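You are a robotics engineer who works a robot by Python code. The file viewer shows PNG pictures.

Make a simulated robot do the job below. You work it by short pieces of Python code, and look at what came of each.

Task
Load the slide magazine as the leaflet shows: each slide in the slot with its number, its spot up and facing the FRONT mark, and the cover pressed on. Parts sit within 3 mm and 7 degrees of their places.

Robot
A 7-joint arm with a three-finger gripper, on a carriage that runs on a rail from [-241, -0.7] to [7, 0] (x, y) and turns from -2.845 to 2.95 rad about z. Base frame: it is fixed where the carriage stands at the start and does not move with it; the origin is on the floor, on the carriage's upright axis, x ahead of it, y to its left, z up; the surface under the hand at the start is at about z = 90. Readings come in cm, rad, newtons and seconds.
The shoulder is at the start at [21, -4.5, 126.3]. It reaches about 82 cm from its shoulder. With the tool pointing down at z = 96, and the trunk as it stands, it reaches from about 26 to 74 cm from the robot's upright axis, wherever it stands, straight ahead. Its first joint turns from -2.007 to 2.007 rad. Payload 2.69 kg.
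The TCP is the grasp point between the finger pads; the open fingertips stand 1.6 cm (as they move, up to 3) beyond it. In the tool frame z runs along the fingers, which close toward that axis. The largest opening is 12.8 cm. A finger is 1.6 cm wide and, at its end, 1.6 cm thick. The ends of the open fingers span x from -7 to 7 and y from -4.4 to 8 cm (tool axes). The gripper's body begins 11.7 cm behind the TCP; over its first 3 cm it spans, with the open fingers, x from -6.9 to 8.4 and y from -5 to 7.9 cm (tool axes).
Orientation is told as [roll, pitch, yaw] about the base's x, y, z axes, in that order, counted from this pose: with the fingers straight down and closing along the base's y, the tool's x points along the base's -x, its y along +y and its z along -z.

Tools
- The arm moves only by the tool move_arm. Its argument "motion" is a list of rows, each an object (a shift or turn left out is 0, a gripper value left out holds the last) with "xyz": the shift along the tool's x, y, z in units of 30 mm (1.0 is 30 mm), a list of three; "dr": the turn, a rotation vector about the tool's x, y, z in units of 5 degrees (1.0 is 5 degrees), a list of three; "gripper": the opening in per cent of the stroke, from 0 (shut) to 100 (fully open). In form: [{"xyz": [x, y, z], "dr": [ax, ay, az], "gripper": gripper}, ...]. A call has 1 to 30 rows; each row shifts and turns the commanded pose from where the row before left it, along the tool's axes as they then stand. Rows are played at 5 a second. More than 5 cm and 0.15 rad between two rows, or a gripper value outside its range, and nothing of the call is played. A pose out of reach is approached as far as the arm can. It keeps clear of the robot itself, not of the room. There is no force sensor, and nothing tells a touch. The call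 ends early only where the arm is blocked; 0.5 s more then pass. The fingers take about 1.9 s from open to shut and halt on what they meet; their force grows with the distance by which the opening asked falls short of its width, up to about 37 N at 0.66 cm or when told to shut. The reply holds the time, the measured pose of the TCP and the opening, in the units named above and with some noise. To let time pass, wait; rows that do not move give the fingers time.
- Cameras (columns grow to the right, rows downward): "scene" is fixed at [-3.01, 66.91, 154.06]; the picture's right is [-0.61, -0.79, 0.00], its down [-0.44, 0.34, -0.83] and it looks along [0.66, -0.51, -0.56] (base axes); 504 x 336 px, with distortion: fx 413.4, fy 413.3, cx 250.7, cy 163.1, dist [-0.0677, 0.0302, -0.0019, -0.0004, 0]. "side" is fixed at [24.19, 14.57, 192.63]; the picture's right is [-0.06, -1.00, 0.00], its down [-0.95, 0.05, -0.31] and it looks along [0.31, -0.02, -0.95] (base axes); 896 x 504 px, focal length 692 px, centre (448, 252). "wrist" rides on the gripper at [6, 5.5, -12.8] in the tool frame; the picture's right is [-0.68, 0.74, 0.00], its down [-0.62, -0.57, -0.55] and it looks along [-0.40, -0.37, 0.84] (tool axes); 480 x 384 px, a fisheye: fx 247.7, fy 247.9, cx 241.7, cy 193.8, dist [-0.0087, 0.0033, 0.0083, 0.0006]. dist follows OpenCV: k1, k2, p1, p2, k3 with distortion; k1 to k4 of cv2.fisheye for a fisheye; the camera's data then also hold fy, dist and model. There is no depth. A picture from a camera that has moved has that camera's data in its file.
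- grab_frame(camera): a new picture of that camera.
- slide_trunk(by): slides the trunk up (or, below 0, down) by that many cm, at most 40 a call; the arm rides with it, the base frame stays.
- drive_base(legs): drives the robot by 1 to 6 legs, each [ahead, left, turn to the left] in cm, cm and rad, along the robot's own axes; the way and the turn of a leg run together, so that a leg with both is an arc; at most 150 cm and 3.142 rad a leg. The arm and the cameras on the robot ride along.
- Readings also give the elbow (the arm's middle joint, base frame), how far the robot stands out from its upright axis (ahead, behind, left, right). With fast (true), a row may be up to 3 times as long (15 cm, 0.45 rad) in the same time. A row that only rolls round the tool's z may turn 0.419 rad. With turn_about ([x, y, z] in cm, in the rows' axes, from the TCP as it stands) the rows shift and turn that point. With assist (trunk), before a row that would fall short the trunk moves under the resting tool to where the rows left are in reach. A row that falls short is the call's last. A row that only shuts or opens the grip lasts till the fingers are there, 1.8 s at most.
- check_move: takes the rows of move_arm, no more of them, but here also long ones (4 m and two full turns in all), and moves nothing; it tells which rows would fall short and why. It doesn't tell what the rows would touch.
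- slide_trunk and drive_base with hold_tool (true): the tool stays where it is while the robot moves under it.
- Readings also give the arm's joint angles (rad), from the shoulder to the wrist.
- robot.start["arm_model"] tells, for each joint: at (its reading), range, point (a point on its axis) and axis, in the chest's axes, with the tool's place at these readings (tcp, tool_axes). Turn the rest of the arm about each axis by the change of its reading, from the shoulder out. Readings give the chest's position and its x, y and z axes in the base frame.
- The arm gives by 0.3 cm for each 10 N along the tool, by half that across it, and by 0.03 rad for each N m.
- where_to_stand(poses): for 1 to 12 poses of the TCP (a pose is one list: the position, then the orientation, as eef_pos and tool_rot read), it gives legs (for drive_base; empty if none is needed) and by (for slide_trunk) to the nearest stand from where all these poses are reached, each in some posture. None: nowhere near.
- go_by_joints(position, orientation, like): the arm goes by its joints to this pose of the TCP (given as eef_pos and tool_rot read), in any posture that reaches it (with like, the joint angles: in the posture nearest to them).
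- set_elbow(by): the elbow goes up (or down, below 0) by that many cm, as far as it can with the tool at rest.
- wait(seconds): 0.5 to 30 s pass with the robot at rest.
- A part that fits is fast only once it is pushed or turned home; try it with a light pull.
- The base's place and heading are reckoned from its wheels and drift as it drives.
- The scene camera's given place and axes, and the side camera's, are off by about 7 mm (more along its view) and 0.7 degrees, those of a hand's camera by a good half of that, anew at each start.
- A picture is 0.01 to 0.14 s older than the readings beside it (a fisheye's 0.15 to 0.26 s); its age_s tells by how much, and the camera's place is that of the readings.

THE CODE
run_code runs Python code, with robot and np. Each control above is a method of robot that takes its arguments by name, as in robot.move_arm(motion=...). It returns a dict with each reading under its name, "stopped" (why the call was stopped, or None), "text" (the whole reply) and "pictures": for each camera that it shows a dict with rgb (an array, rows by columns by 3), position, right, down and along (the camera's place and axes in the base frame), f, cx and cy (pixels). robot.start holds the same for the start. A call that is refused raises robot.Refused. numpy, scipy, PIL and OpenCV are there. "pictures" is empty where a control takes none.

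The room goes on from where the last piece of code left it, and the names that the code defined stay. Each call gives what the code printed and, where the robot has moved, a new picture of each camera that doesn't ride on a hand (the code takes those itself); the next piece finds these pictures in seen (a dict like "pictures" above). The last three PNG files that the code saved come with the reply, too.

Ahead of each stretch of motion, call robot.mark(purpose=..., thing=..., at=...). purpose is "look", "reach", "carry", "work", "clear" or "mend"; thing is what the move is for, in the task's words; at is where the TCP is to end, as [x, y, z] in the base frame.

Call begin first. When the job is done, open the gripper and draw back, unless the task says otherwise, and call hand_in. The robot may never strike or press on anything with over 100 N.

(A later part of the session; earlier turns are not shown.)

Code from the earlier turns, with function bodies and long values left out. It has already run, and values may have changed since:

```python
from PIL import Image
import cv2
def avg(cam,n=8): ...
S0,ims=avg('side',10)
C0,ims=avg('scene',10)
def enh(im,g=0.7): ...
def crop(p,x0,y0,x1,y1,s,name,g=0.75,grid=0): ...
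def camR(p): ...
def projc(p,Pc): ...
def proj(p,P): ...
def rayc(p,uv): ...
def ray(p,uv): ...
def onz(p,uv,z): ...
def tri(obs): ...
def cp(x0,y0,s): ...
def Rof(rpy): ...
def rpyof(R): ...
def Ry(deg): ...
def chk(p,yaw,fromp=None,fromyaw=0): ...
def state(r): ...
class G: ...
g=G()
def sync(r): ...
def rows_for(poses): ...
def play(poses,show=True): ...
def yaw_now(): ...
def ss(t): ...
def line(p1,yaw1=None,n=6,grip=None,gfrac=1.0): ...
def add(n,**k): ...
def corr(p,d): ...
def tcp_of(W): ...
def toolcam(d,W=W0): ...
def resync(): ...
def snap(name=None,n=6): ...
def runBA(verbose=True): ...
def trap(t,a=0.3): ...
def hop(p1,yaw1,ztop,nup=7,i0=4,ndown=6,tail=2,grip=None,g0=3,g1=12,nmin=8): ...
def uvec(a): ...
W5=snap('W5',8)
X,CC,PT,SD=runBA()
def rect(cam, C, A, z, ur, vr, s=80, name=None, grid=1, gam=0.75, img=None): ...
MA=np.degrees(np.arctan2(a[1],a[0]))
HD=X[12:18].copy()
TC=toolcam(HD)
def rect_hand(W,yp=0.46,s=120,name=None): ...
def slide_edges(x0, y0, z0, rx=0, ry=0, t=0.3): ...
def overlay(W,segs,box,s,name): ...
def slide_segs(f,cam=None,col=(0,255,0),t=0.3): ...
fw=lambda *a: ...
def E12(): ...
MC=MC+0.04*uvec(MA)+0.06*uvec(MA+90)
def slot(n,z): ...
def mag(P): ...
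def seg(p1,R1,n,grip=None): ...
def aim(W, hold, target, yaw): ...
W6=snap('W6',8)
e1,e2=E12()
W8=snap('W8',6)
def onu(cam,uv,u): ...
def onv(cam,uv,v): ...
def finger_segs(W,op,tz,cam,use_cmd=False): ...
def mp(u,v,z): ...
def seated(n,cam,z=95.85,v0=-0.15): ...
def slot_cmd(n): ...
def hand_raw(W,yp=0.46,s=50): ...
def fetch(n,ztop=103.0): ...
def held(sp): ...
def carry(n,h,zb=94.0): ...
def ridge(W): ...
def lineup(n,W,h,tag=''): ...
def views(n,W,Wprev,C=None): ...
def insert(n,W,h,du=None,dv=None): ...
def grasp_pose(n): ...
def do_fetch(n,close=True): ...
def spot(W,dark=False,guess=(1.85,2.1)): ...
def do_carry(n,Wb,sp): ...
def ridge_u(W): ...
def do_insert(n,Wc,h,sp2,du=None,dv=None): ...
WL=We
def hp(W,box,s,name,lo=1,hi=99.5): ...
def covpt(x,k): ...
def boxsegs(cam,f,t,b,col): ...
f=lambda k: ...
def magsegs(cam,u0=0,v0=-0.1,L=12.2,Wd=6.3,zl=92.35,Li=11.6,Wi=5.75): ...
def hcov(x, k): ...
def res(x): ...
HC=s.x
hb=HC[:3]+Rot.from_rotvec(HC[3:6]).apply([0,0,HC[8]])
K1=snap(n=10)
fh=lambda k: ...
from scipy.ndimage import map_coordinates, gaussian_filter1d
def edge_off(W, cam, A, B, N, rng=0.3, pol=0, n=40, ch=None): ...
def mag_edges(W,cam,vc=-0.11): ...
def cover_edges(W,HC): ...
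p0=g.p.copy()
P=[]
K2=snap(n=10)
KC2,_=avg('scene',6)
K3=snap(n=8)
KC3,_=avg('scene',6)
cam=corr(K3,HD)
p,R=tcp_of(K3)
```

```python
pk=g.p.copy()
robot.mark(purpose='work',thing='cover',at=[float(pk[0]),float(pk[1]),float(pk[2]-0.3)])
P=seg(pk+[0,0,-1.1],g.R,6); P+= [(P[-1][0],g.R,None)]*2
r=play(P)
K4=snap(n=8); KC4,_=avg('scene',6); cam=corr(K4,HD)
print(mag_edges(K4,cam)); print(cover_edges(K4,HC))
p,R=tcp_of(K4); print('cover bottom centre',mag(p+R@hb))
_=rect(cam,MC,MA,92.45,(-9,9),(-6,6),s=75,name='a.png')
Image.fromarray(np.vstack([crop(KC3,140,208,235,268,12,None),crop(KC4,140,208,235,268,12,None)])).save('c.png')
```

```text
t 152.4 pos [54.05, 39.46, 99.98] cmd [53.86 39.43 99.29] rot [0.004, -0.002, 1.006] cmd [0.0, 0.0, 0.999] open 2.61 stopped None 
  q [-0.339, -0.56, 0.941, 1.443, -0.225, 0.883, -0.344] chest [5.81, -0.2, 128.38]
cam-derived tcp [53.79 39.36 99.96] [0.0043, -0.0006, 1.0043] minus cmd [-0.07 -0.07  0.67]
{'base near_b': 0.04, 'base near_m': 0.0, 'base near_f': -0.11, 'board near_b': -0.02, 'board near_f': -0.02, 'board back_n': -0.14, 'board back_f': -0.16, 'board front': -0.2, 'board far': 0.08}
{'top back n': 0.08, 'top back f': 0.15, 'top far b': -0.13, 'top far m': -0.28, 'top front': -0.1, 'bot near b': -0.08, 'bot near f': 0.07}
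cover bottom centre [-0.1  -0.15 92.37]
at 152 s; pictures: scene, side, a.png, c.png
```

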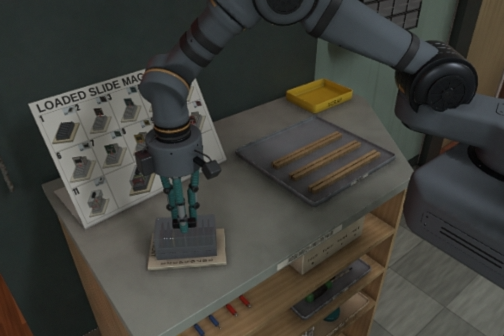

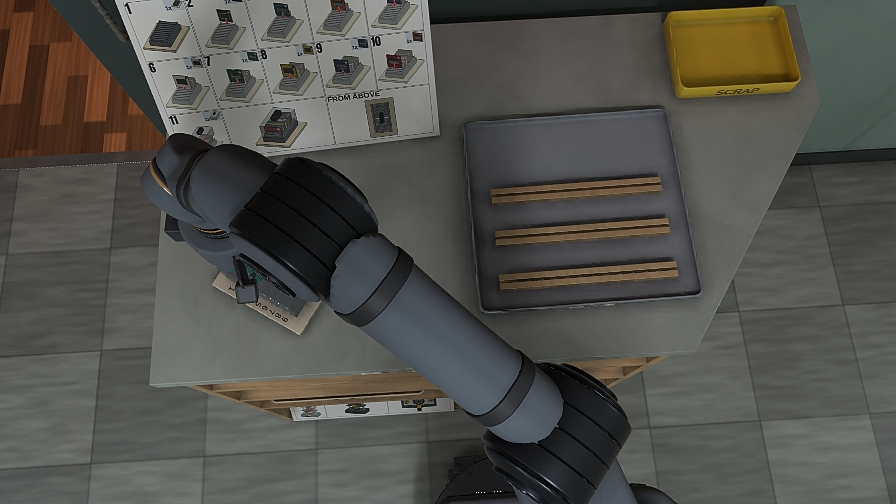

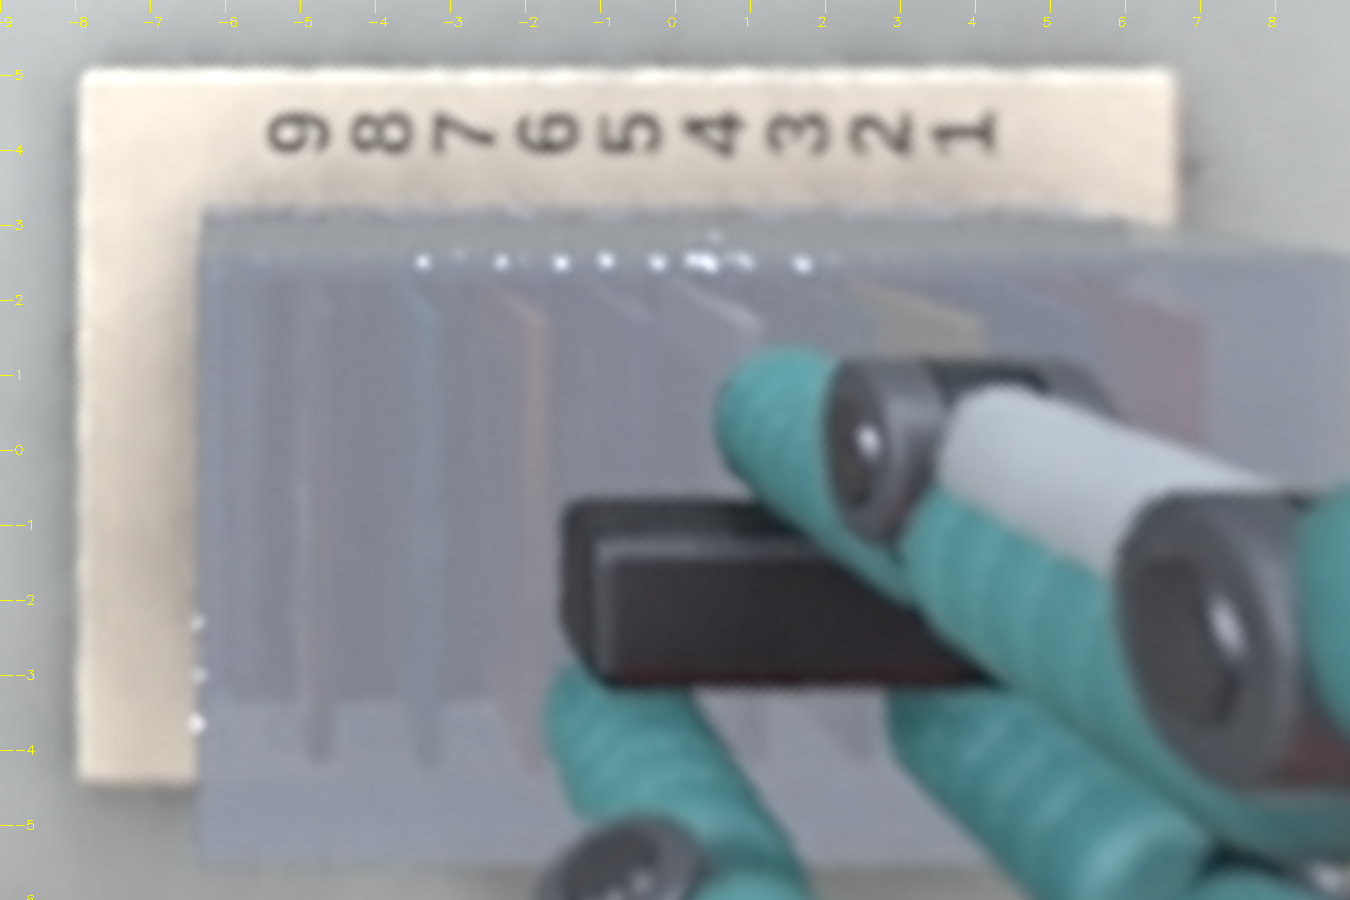

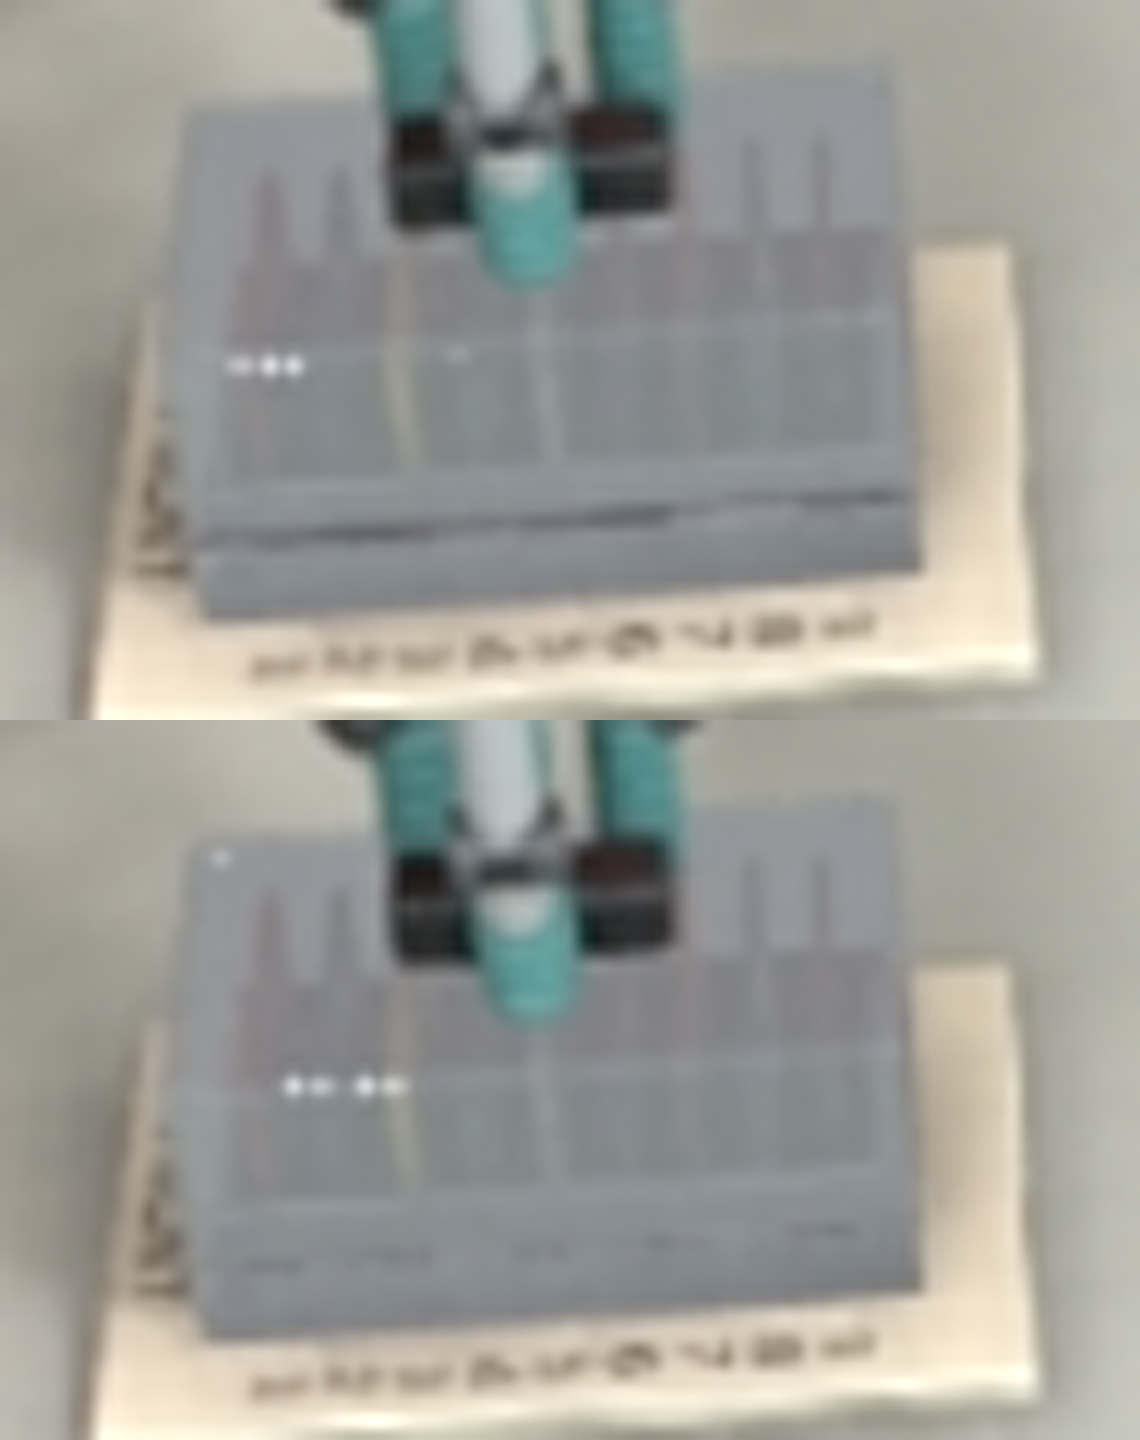

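```python
q=np.array([pk[0],pk[1],100.33])
P=seg(q,g.R,5); P+=[(q,g.R,None)]
r=play(P)
K5=snap(n=8); KC5,_=avg('scene',6); cam=corr(K5,HD)
print(mag_edges(K5,cam)); print(cover_edges(K5,HC))
Image.fromarray(np.vstack([crop(KC4,140,208,235,275,11,None),crop(KC5,140,208,235,275,11,None)])).save('c.png')
def shift(A,B,box):
    x0,y0,x1,y1=box; a=A['f32'][y0:y1,x0:x1].mean(2); b=B['f32'][y0:y1,x0:x1].mean(2)
    M=np.eye(2,3,dtype=np.float32); _,M=cv2.findTransformECC(a,b,M,cv2.MOTION_TRANSLATION,(3,200,1e-6),None,1); return M[:,2]
for nm,K in (('K3',KC3),('K5',KC5)):
    print(nm,'handle',shift(KC4,K,(168,214,200,232)),'board',shift(KC4,K,(145,258,230,274)))
```

```text
t 153.9 pos [53.98, 39.46, 100.5] cmd [ 53.86  39.43 100.33] rot [0.004, -0.004, 1.006] cmd [0.0, 0.0, 0.999] open 2.61 stopped None 
  q [-0.337, -0.565, 0.923, 1.457, -0.227, 0.883, -0.339] chest [5.98, 0.02, 128.23]
cam-derived tcp [ 53.91  39.23 100.25] [0.0031, 0.0001, 1.0045] minus cmd [ 0.05 -0.2  -0.08]
{'base near_b': -0.19, 'base near_m': -0.16, 'base near_f': -0.18, 'board near_b': -0.22, 'board near_f': -0.21, 'board back_n': -0.21, 'board back_f': -0.22, 'board front': -0.3, 'board far': -0.08}
{'top back n': 0.08, 'top back f': 0.15, 'top far b': -0.1, 'top far m': -0.29, 'top front': -0.1, 'bot near b': -0.06, 'bot near f': 0.15}
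K3 handle [-0.21 -1.49] board [-0.    0.02]
K5 handle [-0.46 -1.24] board [-0.01  0.01]
at 154 s; pictures: scene, side, c.png
```

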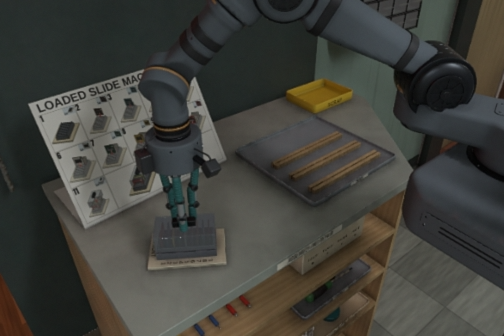

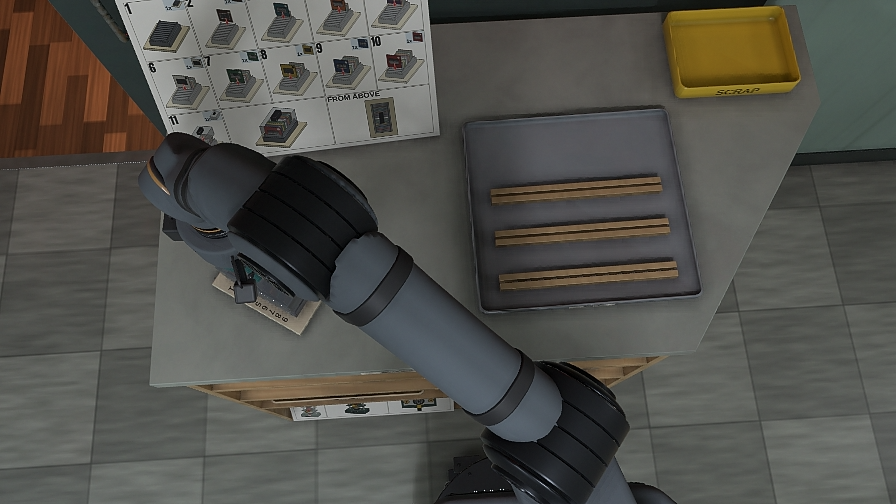

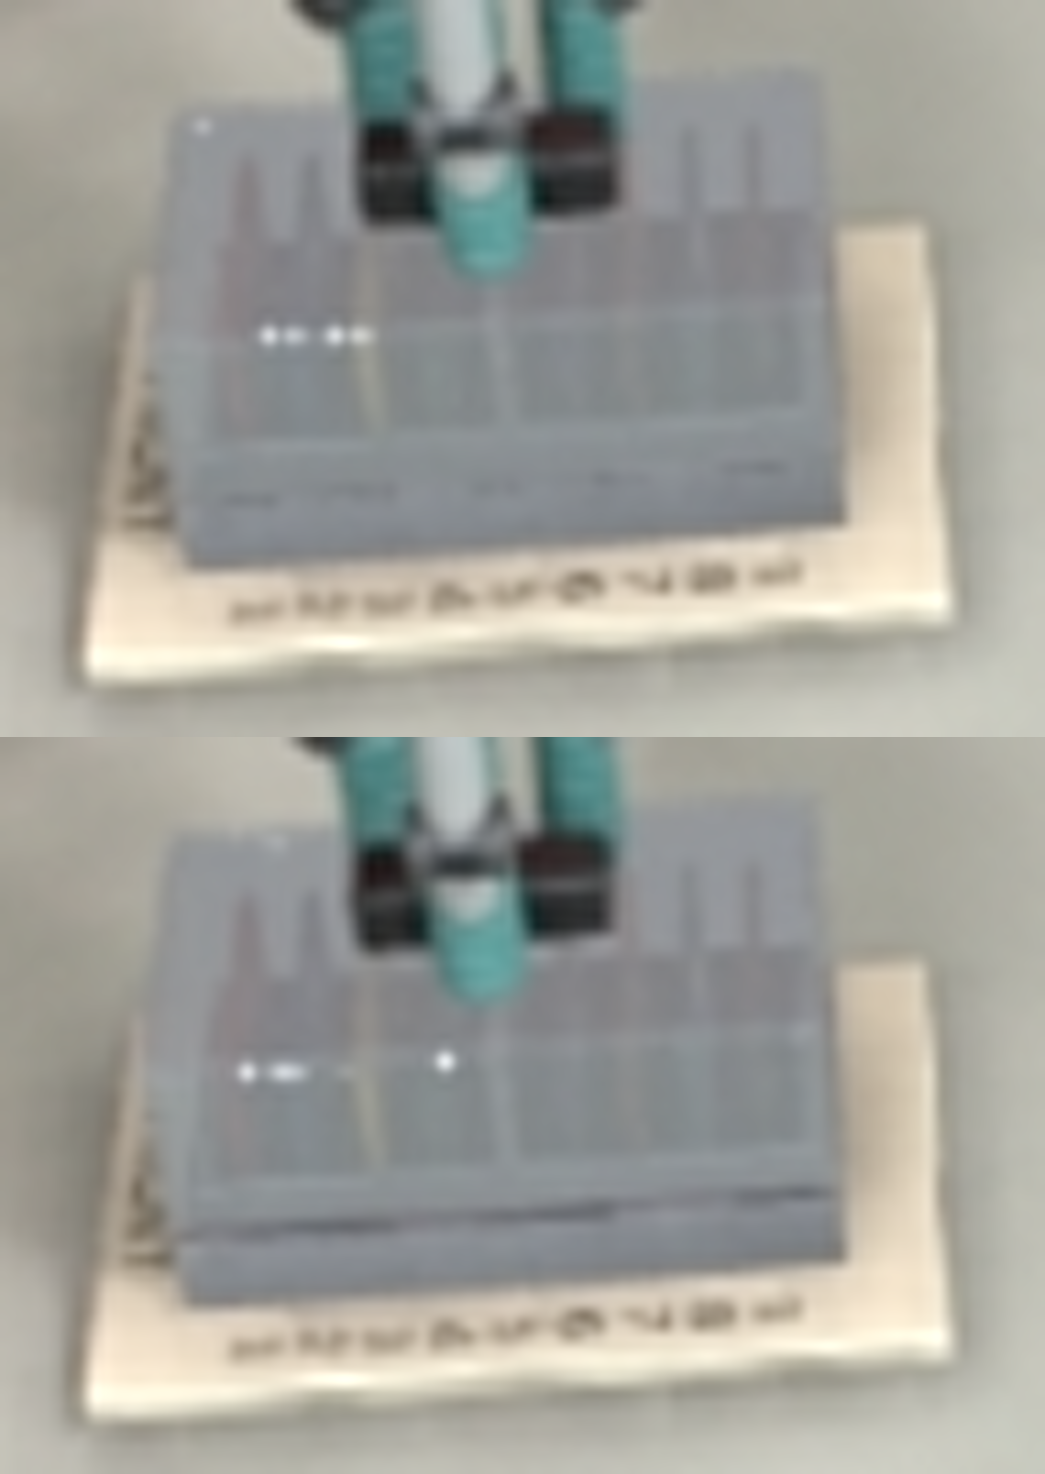

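```python
robot.mark(purpose='work',thing='cover',at=[float(pk[0]),float(pk[1]),99.95])
q=np.array([pk[0],pk[1],98.8])-0.03*e1
P=seg(q,g.R,7); P+=[(q,g.R,None)]*3
r=play(P)
K6=snap(n=6); KC6,_=avg('scene',8)
for nm,K in (('K6',KC6),):
    print(nm,'handle',shift(KC4,K,(168,214,200,232)),'lid edge',shift(KC4,K,(150,211,172,222)),'board',shift(KC4,K,(145,258,230,274)))
Image.fromarray(np.vstack([crop(KC4,140,208,235,275,11,None),crop(KC6,140,208,235,275,11,None)])).save('c.png')
```

```text
t 156.0 pos [53.94, 39.42, 100.04] cmd [53.85 39.4  98.8 ] rot [0.006, -0.004, 1.006] cmd [0.0, 0.0, 0.999] open 2.61 stopped None 
  q [-0.339, -0.557, 0.944, 1.44, -0.223, 0.883, -0.346] chest [5.78, -0.21, 128.33]
cam-derived tcp [53.9  39.44 99.97] [0.0061, -0.002, 1.0037] minus cmd [0.05 0.03 1.17]
K6 handle [ 0.02 -0.03] lid edge [0.01 0.19] board [-0.01  0.02]
at 156 s; pictures: scene, side, c.png
```

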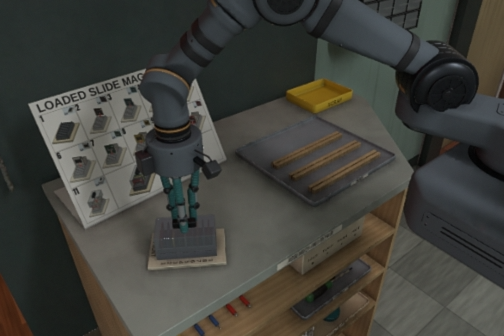

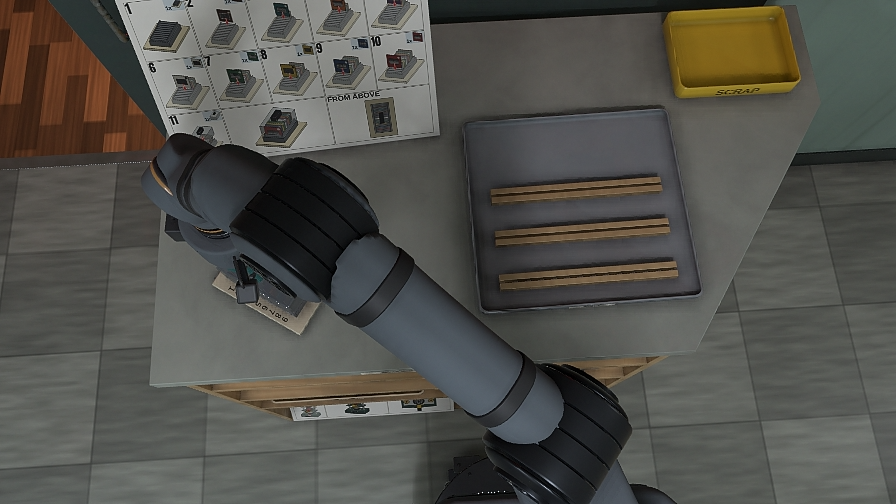

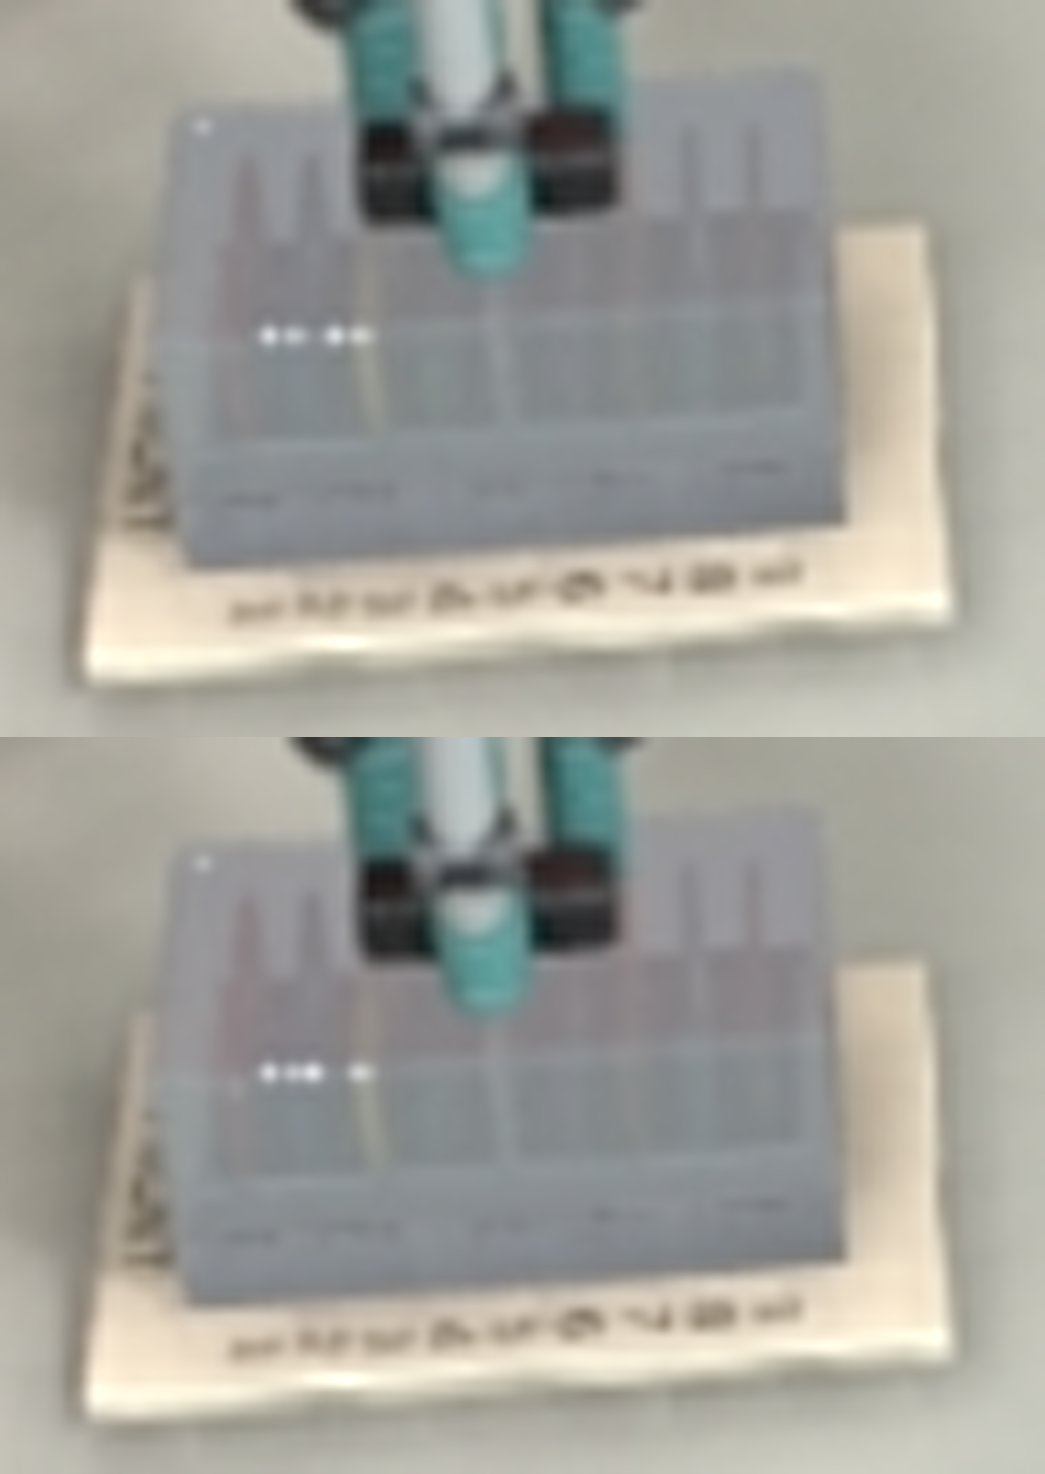

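```python
q=np.array([g.p[0],g.p[1],100.09])
P=seg(q,g.R,8); P+=[(q,g.R,None)]*2
r=play(P)
K7=snap(n=6); KC7,_=avg('scene',8)
print('handle',shift(KC6,KC7,(168,214,200,232)),'lid edge',shift(KC6,KC7,(150,211,172,222)),'board',shift(KC6,KC7,(145,258,230,274)))
print('wrist view of board: K7',shift(K6,K7,(200,30,260,75)),'K5',shift(K6,K5,(200,30,260,75)),'K4',shift(K6,K4,(200,30,260,75)))
Image.fromarray(np.vstack([crop(KC6,140,208,235,275,11,None),crop(KC7,140,208,235,275,11,None)])).save('c.png')
```

```text
t 158.1 pos [53.94, 39.43, 100.04] cmd [ 53.85  39.4  100.09] rot [0.006, -0.004, 1.006] cmd [0.0, 0.0, 0.999] open 2.61 stopped None 
  q [-0.335, -0.565, 0.932, 1.457, -0.222, 0.873, -0.34] chest [6.06, -0.0, 128.37]
cam-derived tcp [53.9  39.43 99.97] [0.006, -0.0019, 1.0037] minus cmd [ 0.05  0.03 -0.12]
handle [-0.03  0.02] lid edge [0.03 0.04] board [ 0.02 -0.01]
wrist view of board: K7 [ 0.01 -0.  ] K5 [-0.08 -0.03] K4 [0.17 0.08]
at 158 s; pictures: scene, side, c.png
```

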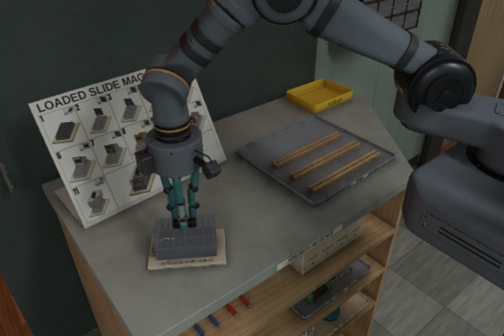

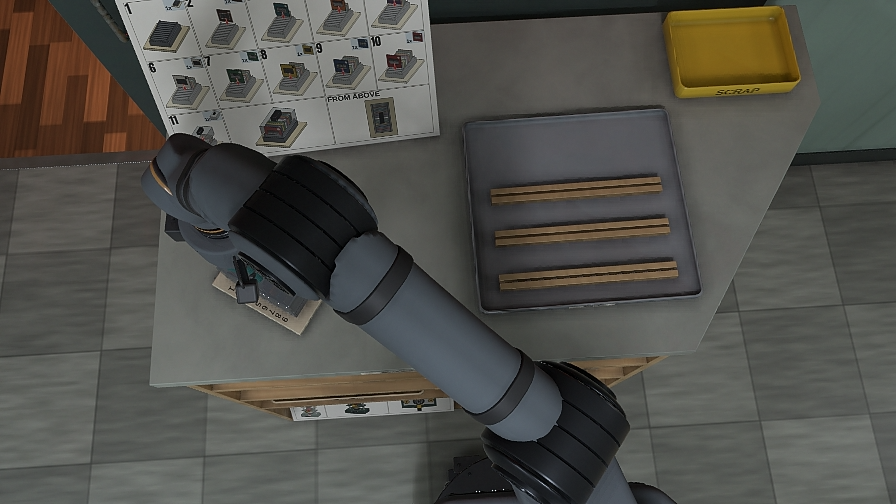

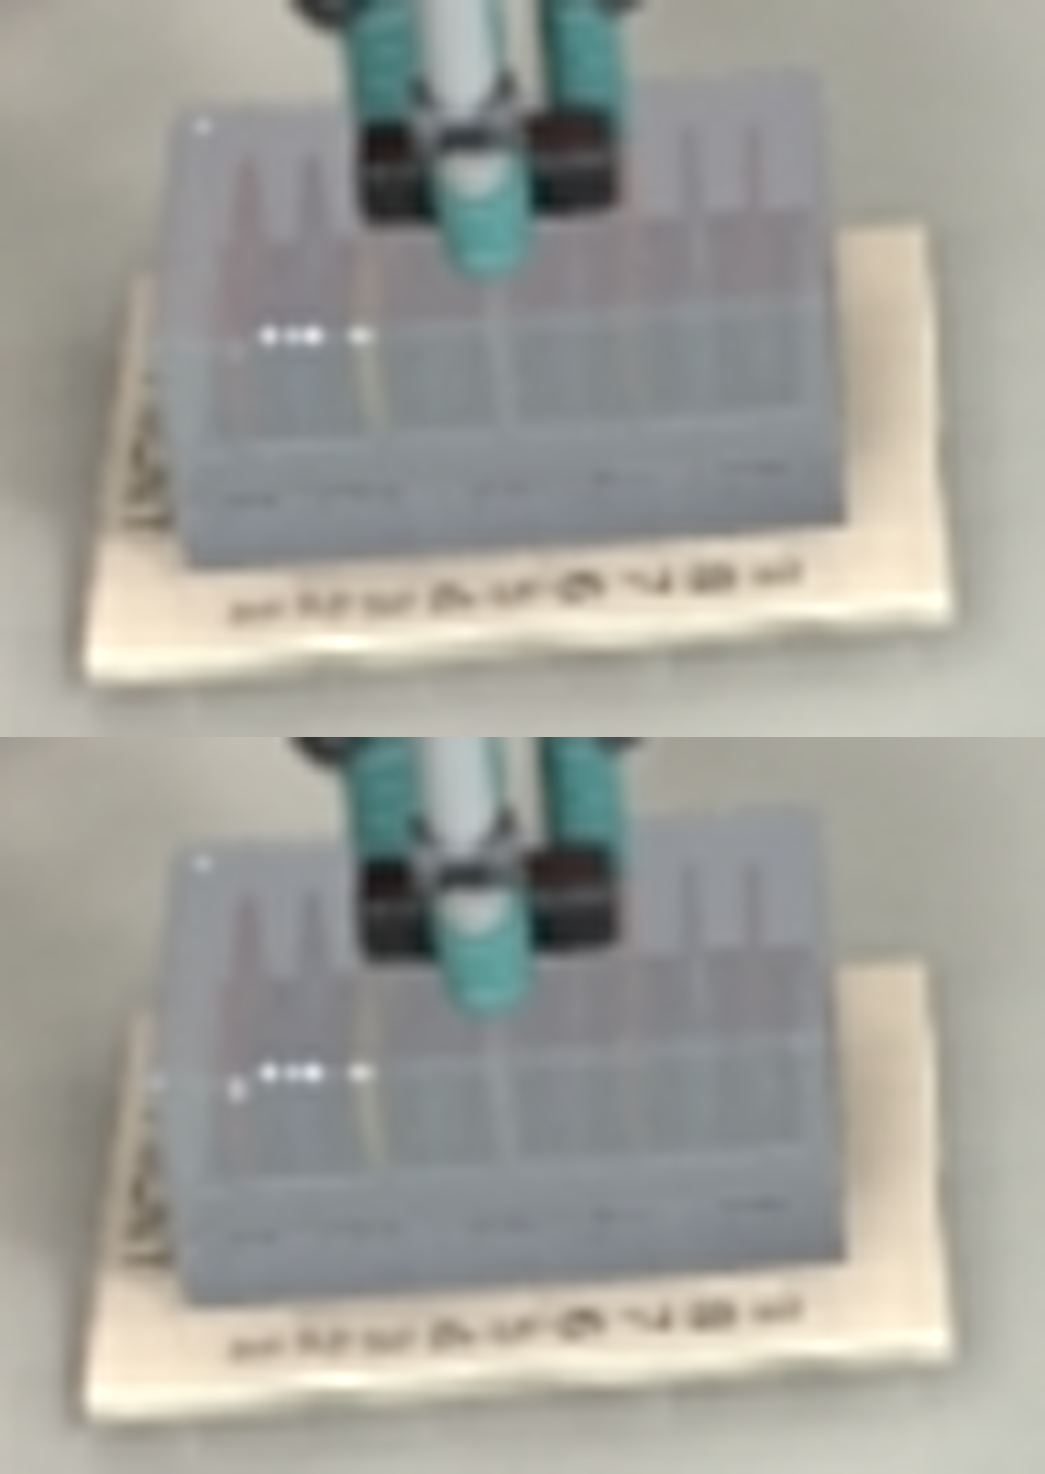

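```python
q=np.array([g.p[0],g.p[1],100.17])
P=seg(q,g.R,2); P+=[(q,g.R,None)]*2
r=play(P)
K8=snap(n=6); KC8,_=avg('scene',8)
print('handle',shift(KC7,KC8,(168,214,200,232)),'lid edge',shift(KC7,KC8,(150,211,172,222)),'board',shift(KC7,KC8,(145,258,230,274)))
print('wrist view, front corner of board: K8',shift(K7,K8,(285,115,325,150)),'K5',shift(K7,K5,(285,115,325,150)),'K3',shift(K7,K3,(285,115,325,150)))
Image.fromarray(np.vstack([crop(KC7,140,208,235,275,11,None),crop(KC8,140,208,235,275,11,None)])).save('c.png')
```

```text
t 159.0 pos [53.95, 39.43, 100.04] cmd [ 53.85  39.4  100.17] rot [0.006, -0.002, 1.006] cmd [0.0, 0.0, 0.999] open 2.61 stopped None 
  q [-0.335, -0.565, 0.932, 1.459, -0.222, 0.873, -0.34] chest [6.08, 0.01, 128.37]
cam-derived tcp [53.9  39.43 99.97] [0.0059, -0.0017, 1.0037] minus cmd [ 0.05  0.03 -0.2 ]
handle [ 0.   -0.01] lid edge [-0.02 -0.01] board [-0.01  0.01]
wrist view, front corner of board: K8 [ 0.02 -0.  ] K5 [-1.04 -1.4 ] K3 [-1.09 -1.32]
at 159 s; pictures: scene, side, c.png
```

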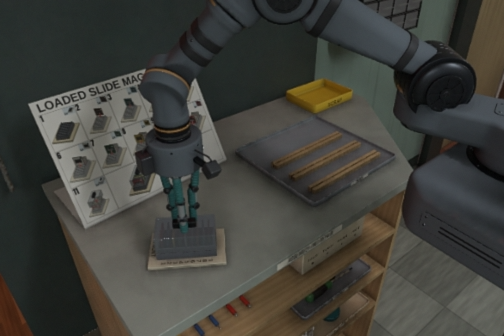

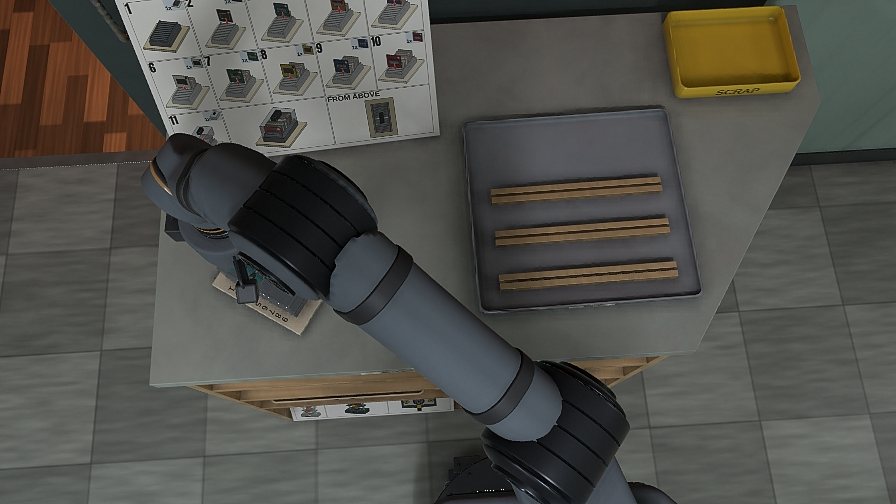

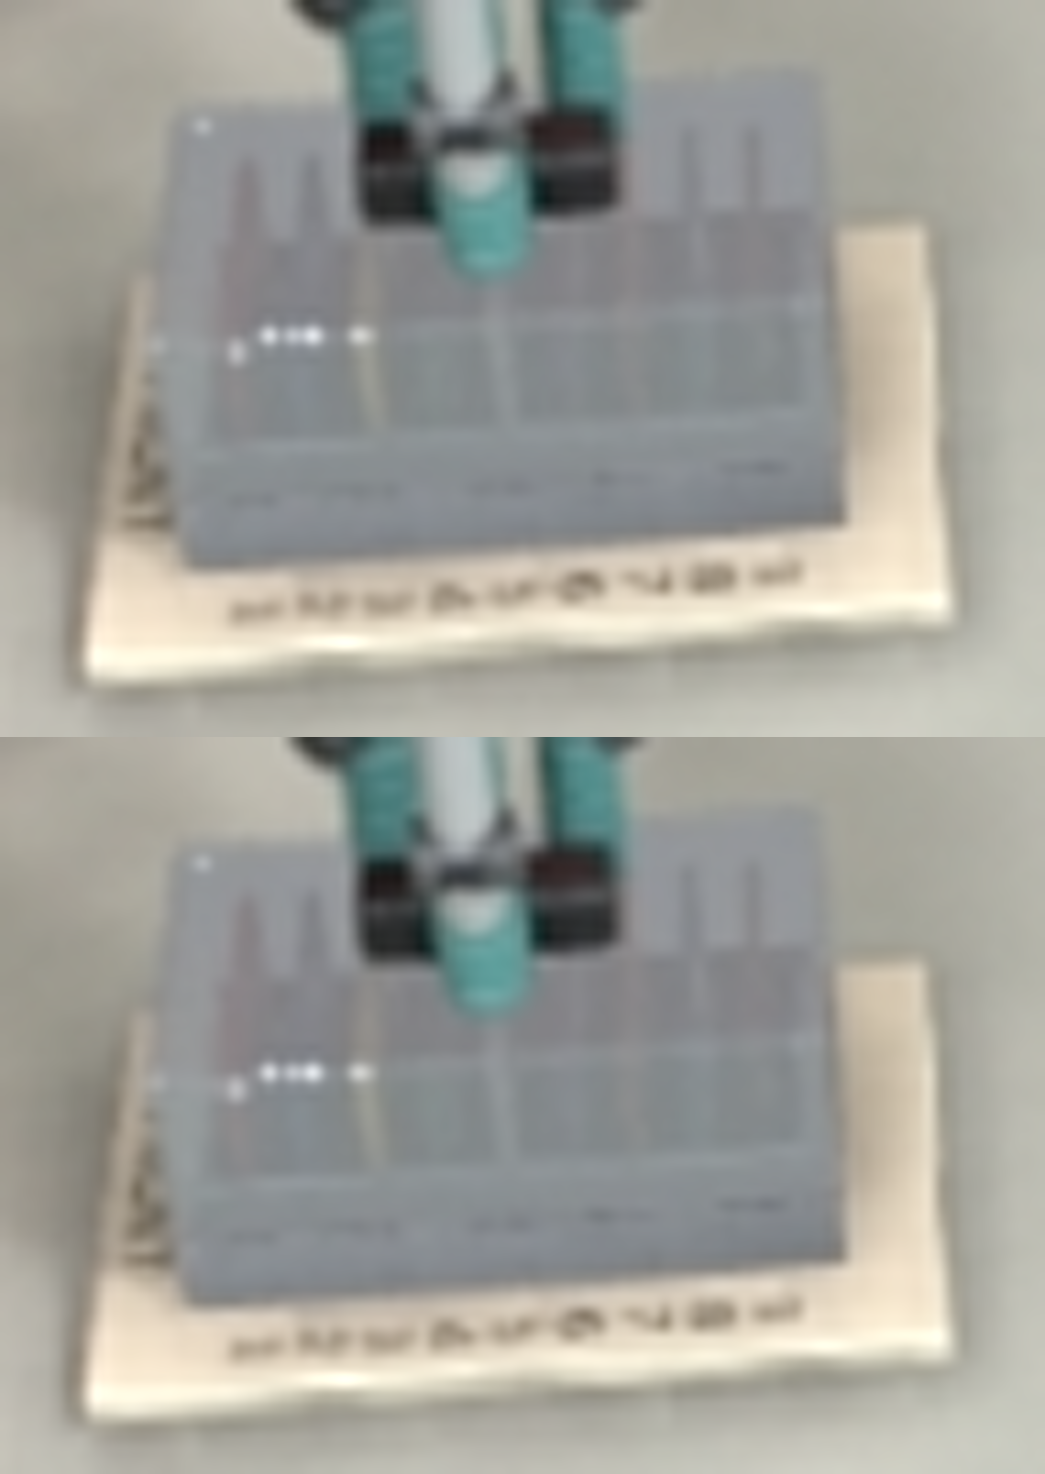

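```python
end=np.array([54.0,18.0,116.0])
robot.mark(purpose='clear',thing='cover',at=[float(v) for v in end])
P=[(g.p.copy(),g.R,33)]; g.grip=33
P+=hop(end,yaw_now(),116.0,nup=11,i0=4,ndown=3,tail=0,grip=100,g0=3,g1=12,nmin=9)
ck=robot.check_move(motion=rows_for(P))['text']; print(len(P),ck); assert ck.startswith('every row')
r=play(P)
SZ,_=avg('side',8); CZ,_=avg('scene',8); KZ=snap(n=6)
print('cover front end',shift(KC8,CZ,(148,225,166,256)),'back end',shift(KC8,CZ,(204,212,222,250)),'board vs start',shift(C0,CZ,(145,260,230,274)))
print('tray vs start',shift(S0,SZ,(455,270,500,320)),shift(S0,SZ,(670,270,710,310)))
s=sum([seated(k,CC['side']) for k in range(9,0,-1)],[]); c=sum([seated(k,CC['scene']) for k in range(9,0,-1)],[])
Image.fromarray(np.hstack([crop(SZ,210,225,340,335,7,None),crop(CZ,145,205,230,275,11,None)])).save('a.png')
Image.fromarray(np.hstack([overlay(SZ,s,(210,225,340,335),7,None),overlay(CZ,c,(145,205,230,275),11,None)])).save('b.png')
```

```text
14 every row is in reach
t 162.6 pos [53.98, 18.12, 115.96] cmd [ 54.  18. 116.] rot [0.002, 0.002, 1.005] cmd [0.0, 0.0, 0.999] open 12.78 stopped None 
  q [0.002, -0.602, 0.274, 1.929, -0.297, 1.101, -0.703] chest [6.04, -0.01, 128.37]
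cam-derived tcp [ 54.01  18.03 116.07] [0.0027, 0.0043, 1.0043] minus cmd [0.01 0.03 0.07]
cover front end [0.02 0.09] back end [0.01 0.08] board vs start [ 0.04 -0.01]
tray vs start [0.03 0.1 ] [ 0.01 -0.05]
at 163 s; pictures: scene, side, a.png, b.png
```

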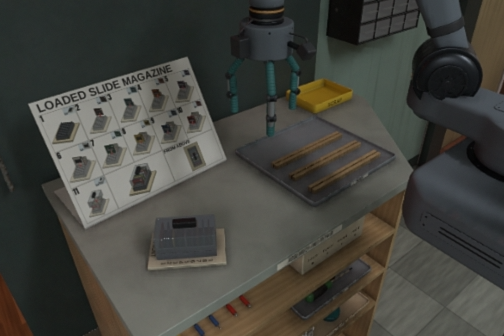

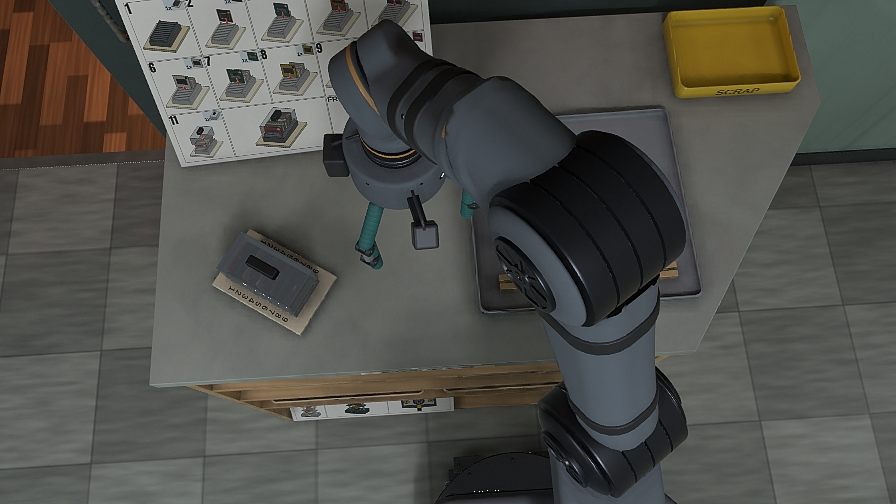

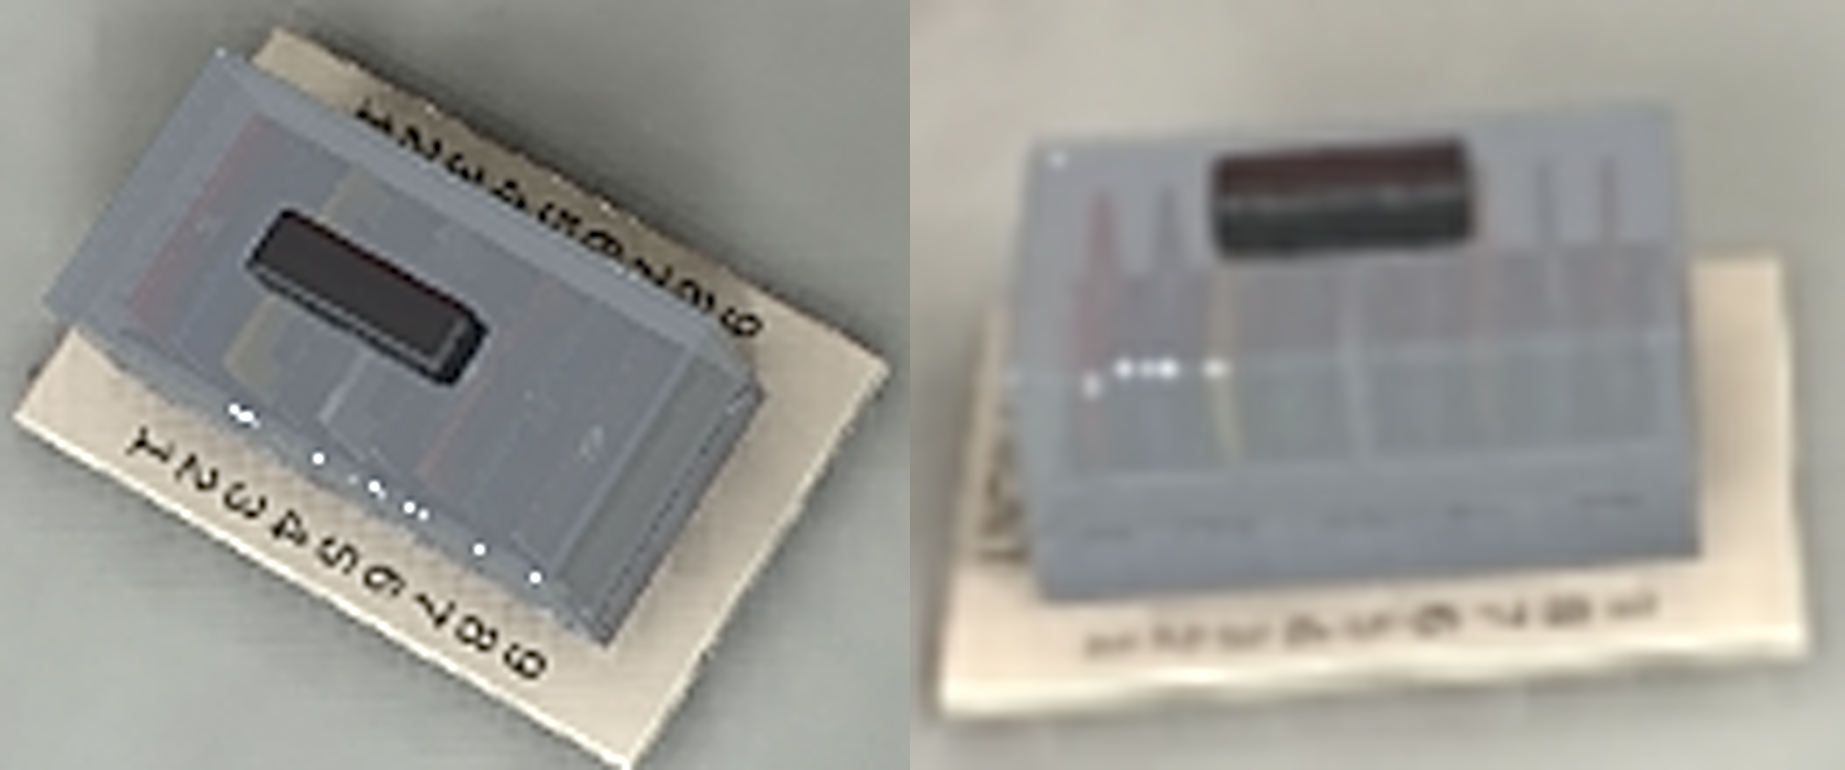

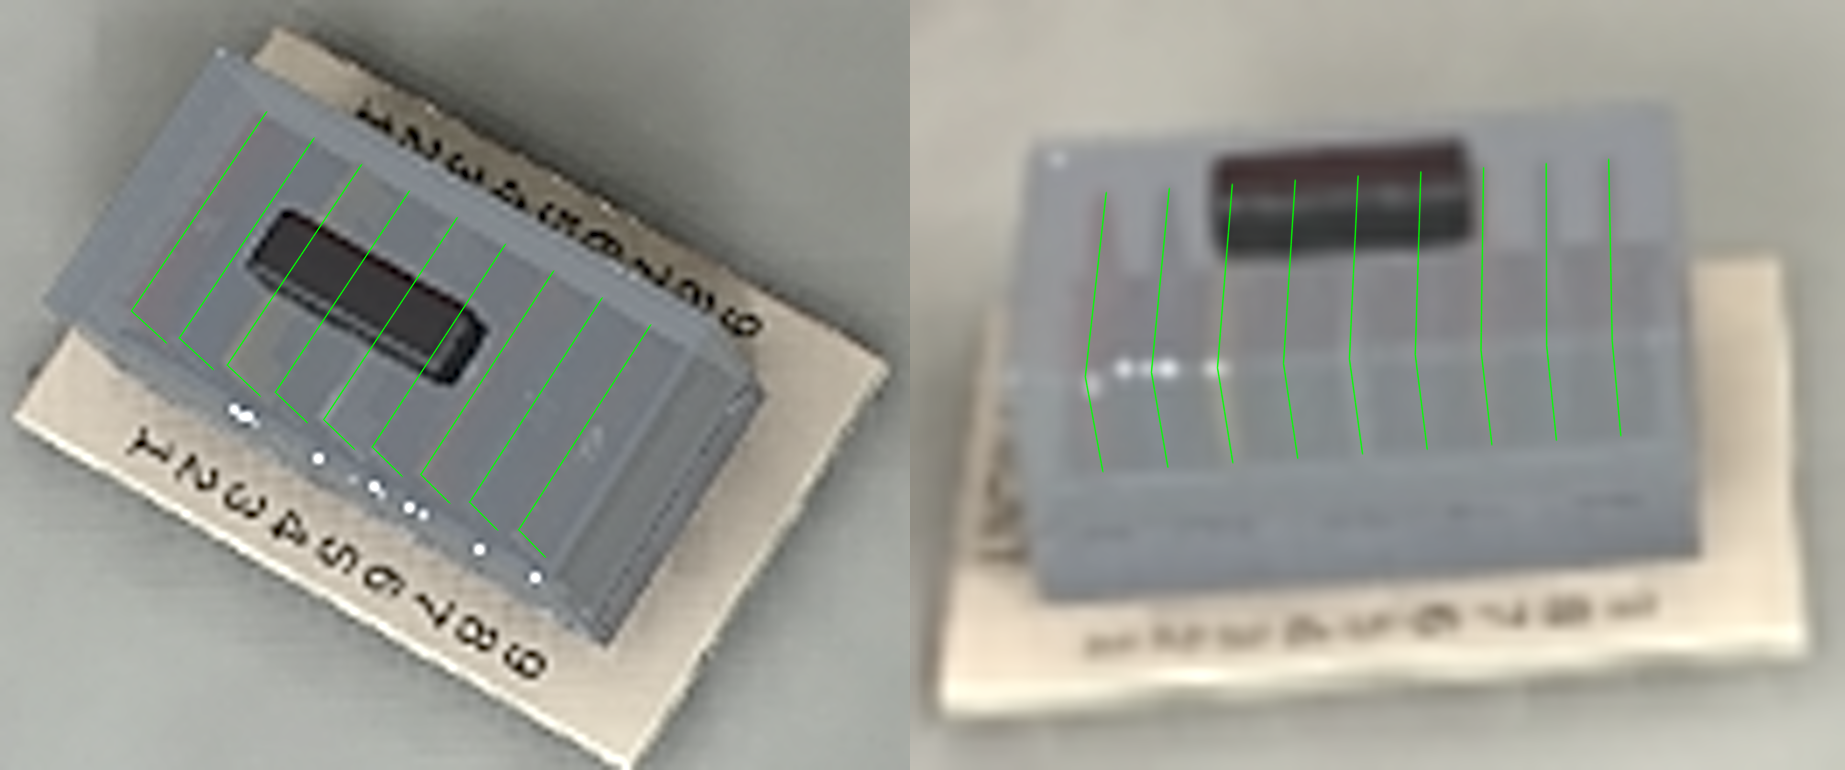

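Request:
hand_in()

```text
Handed in.
```

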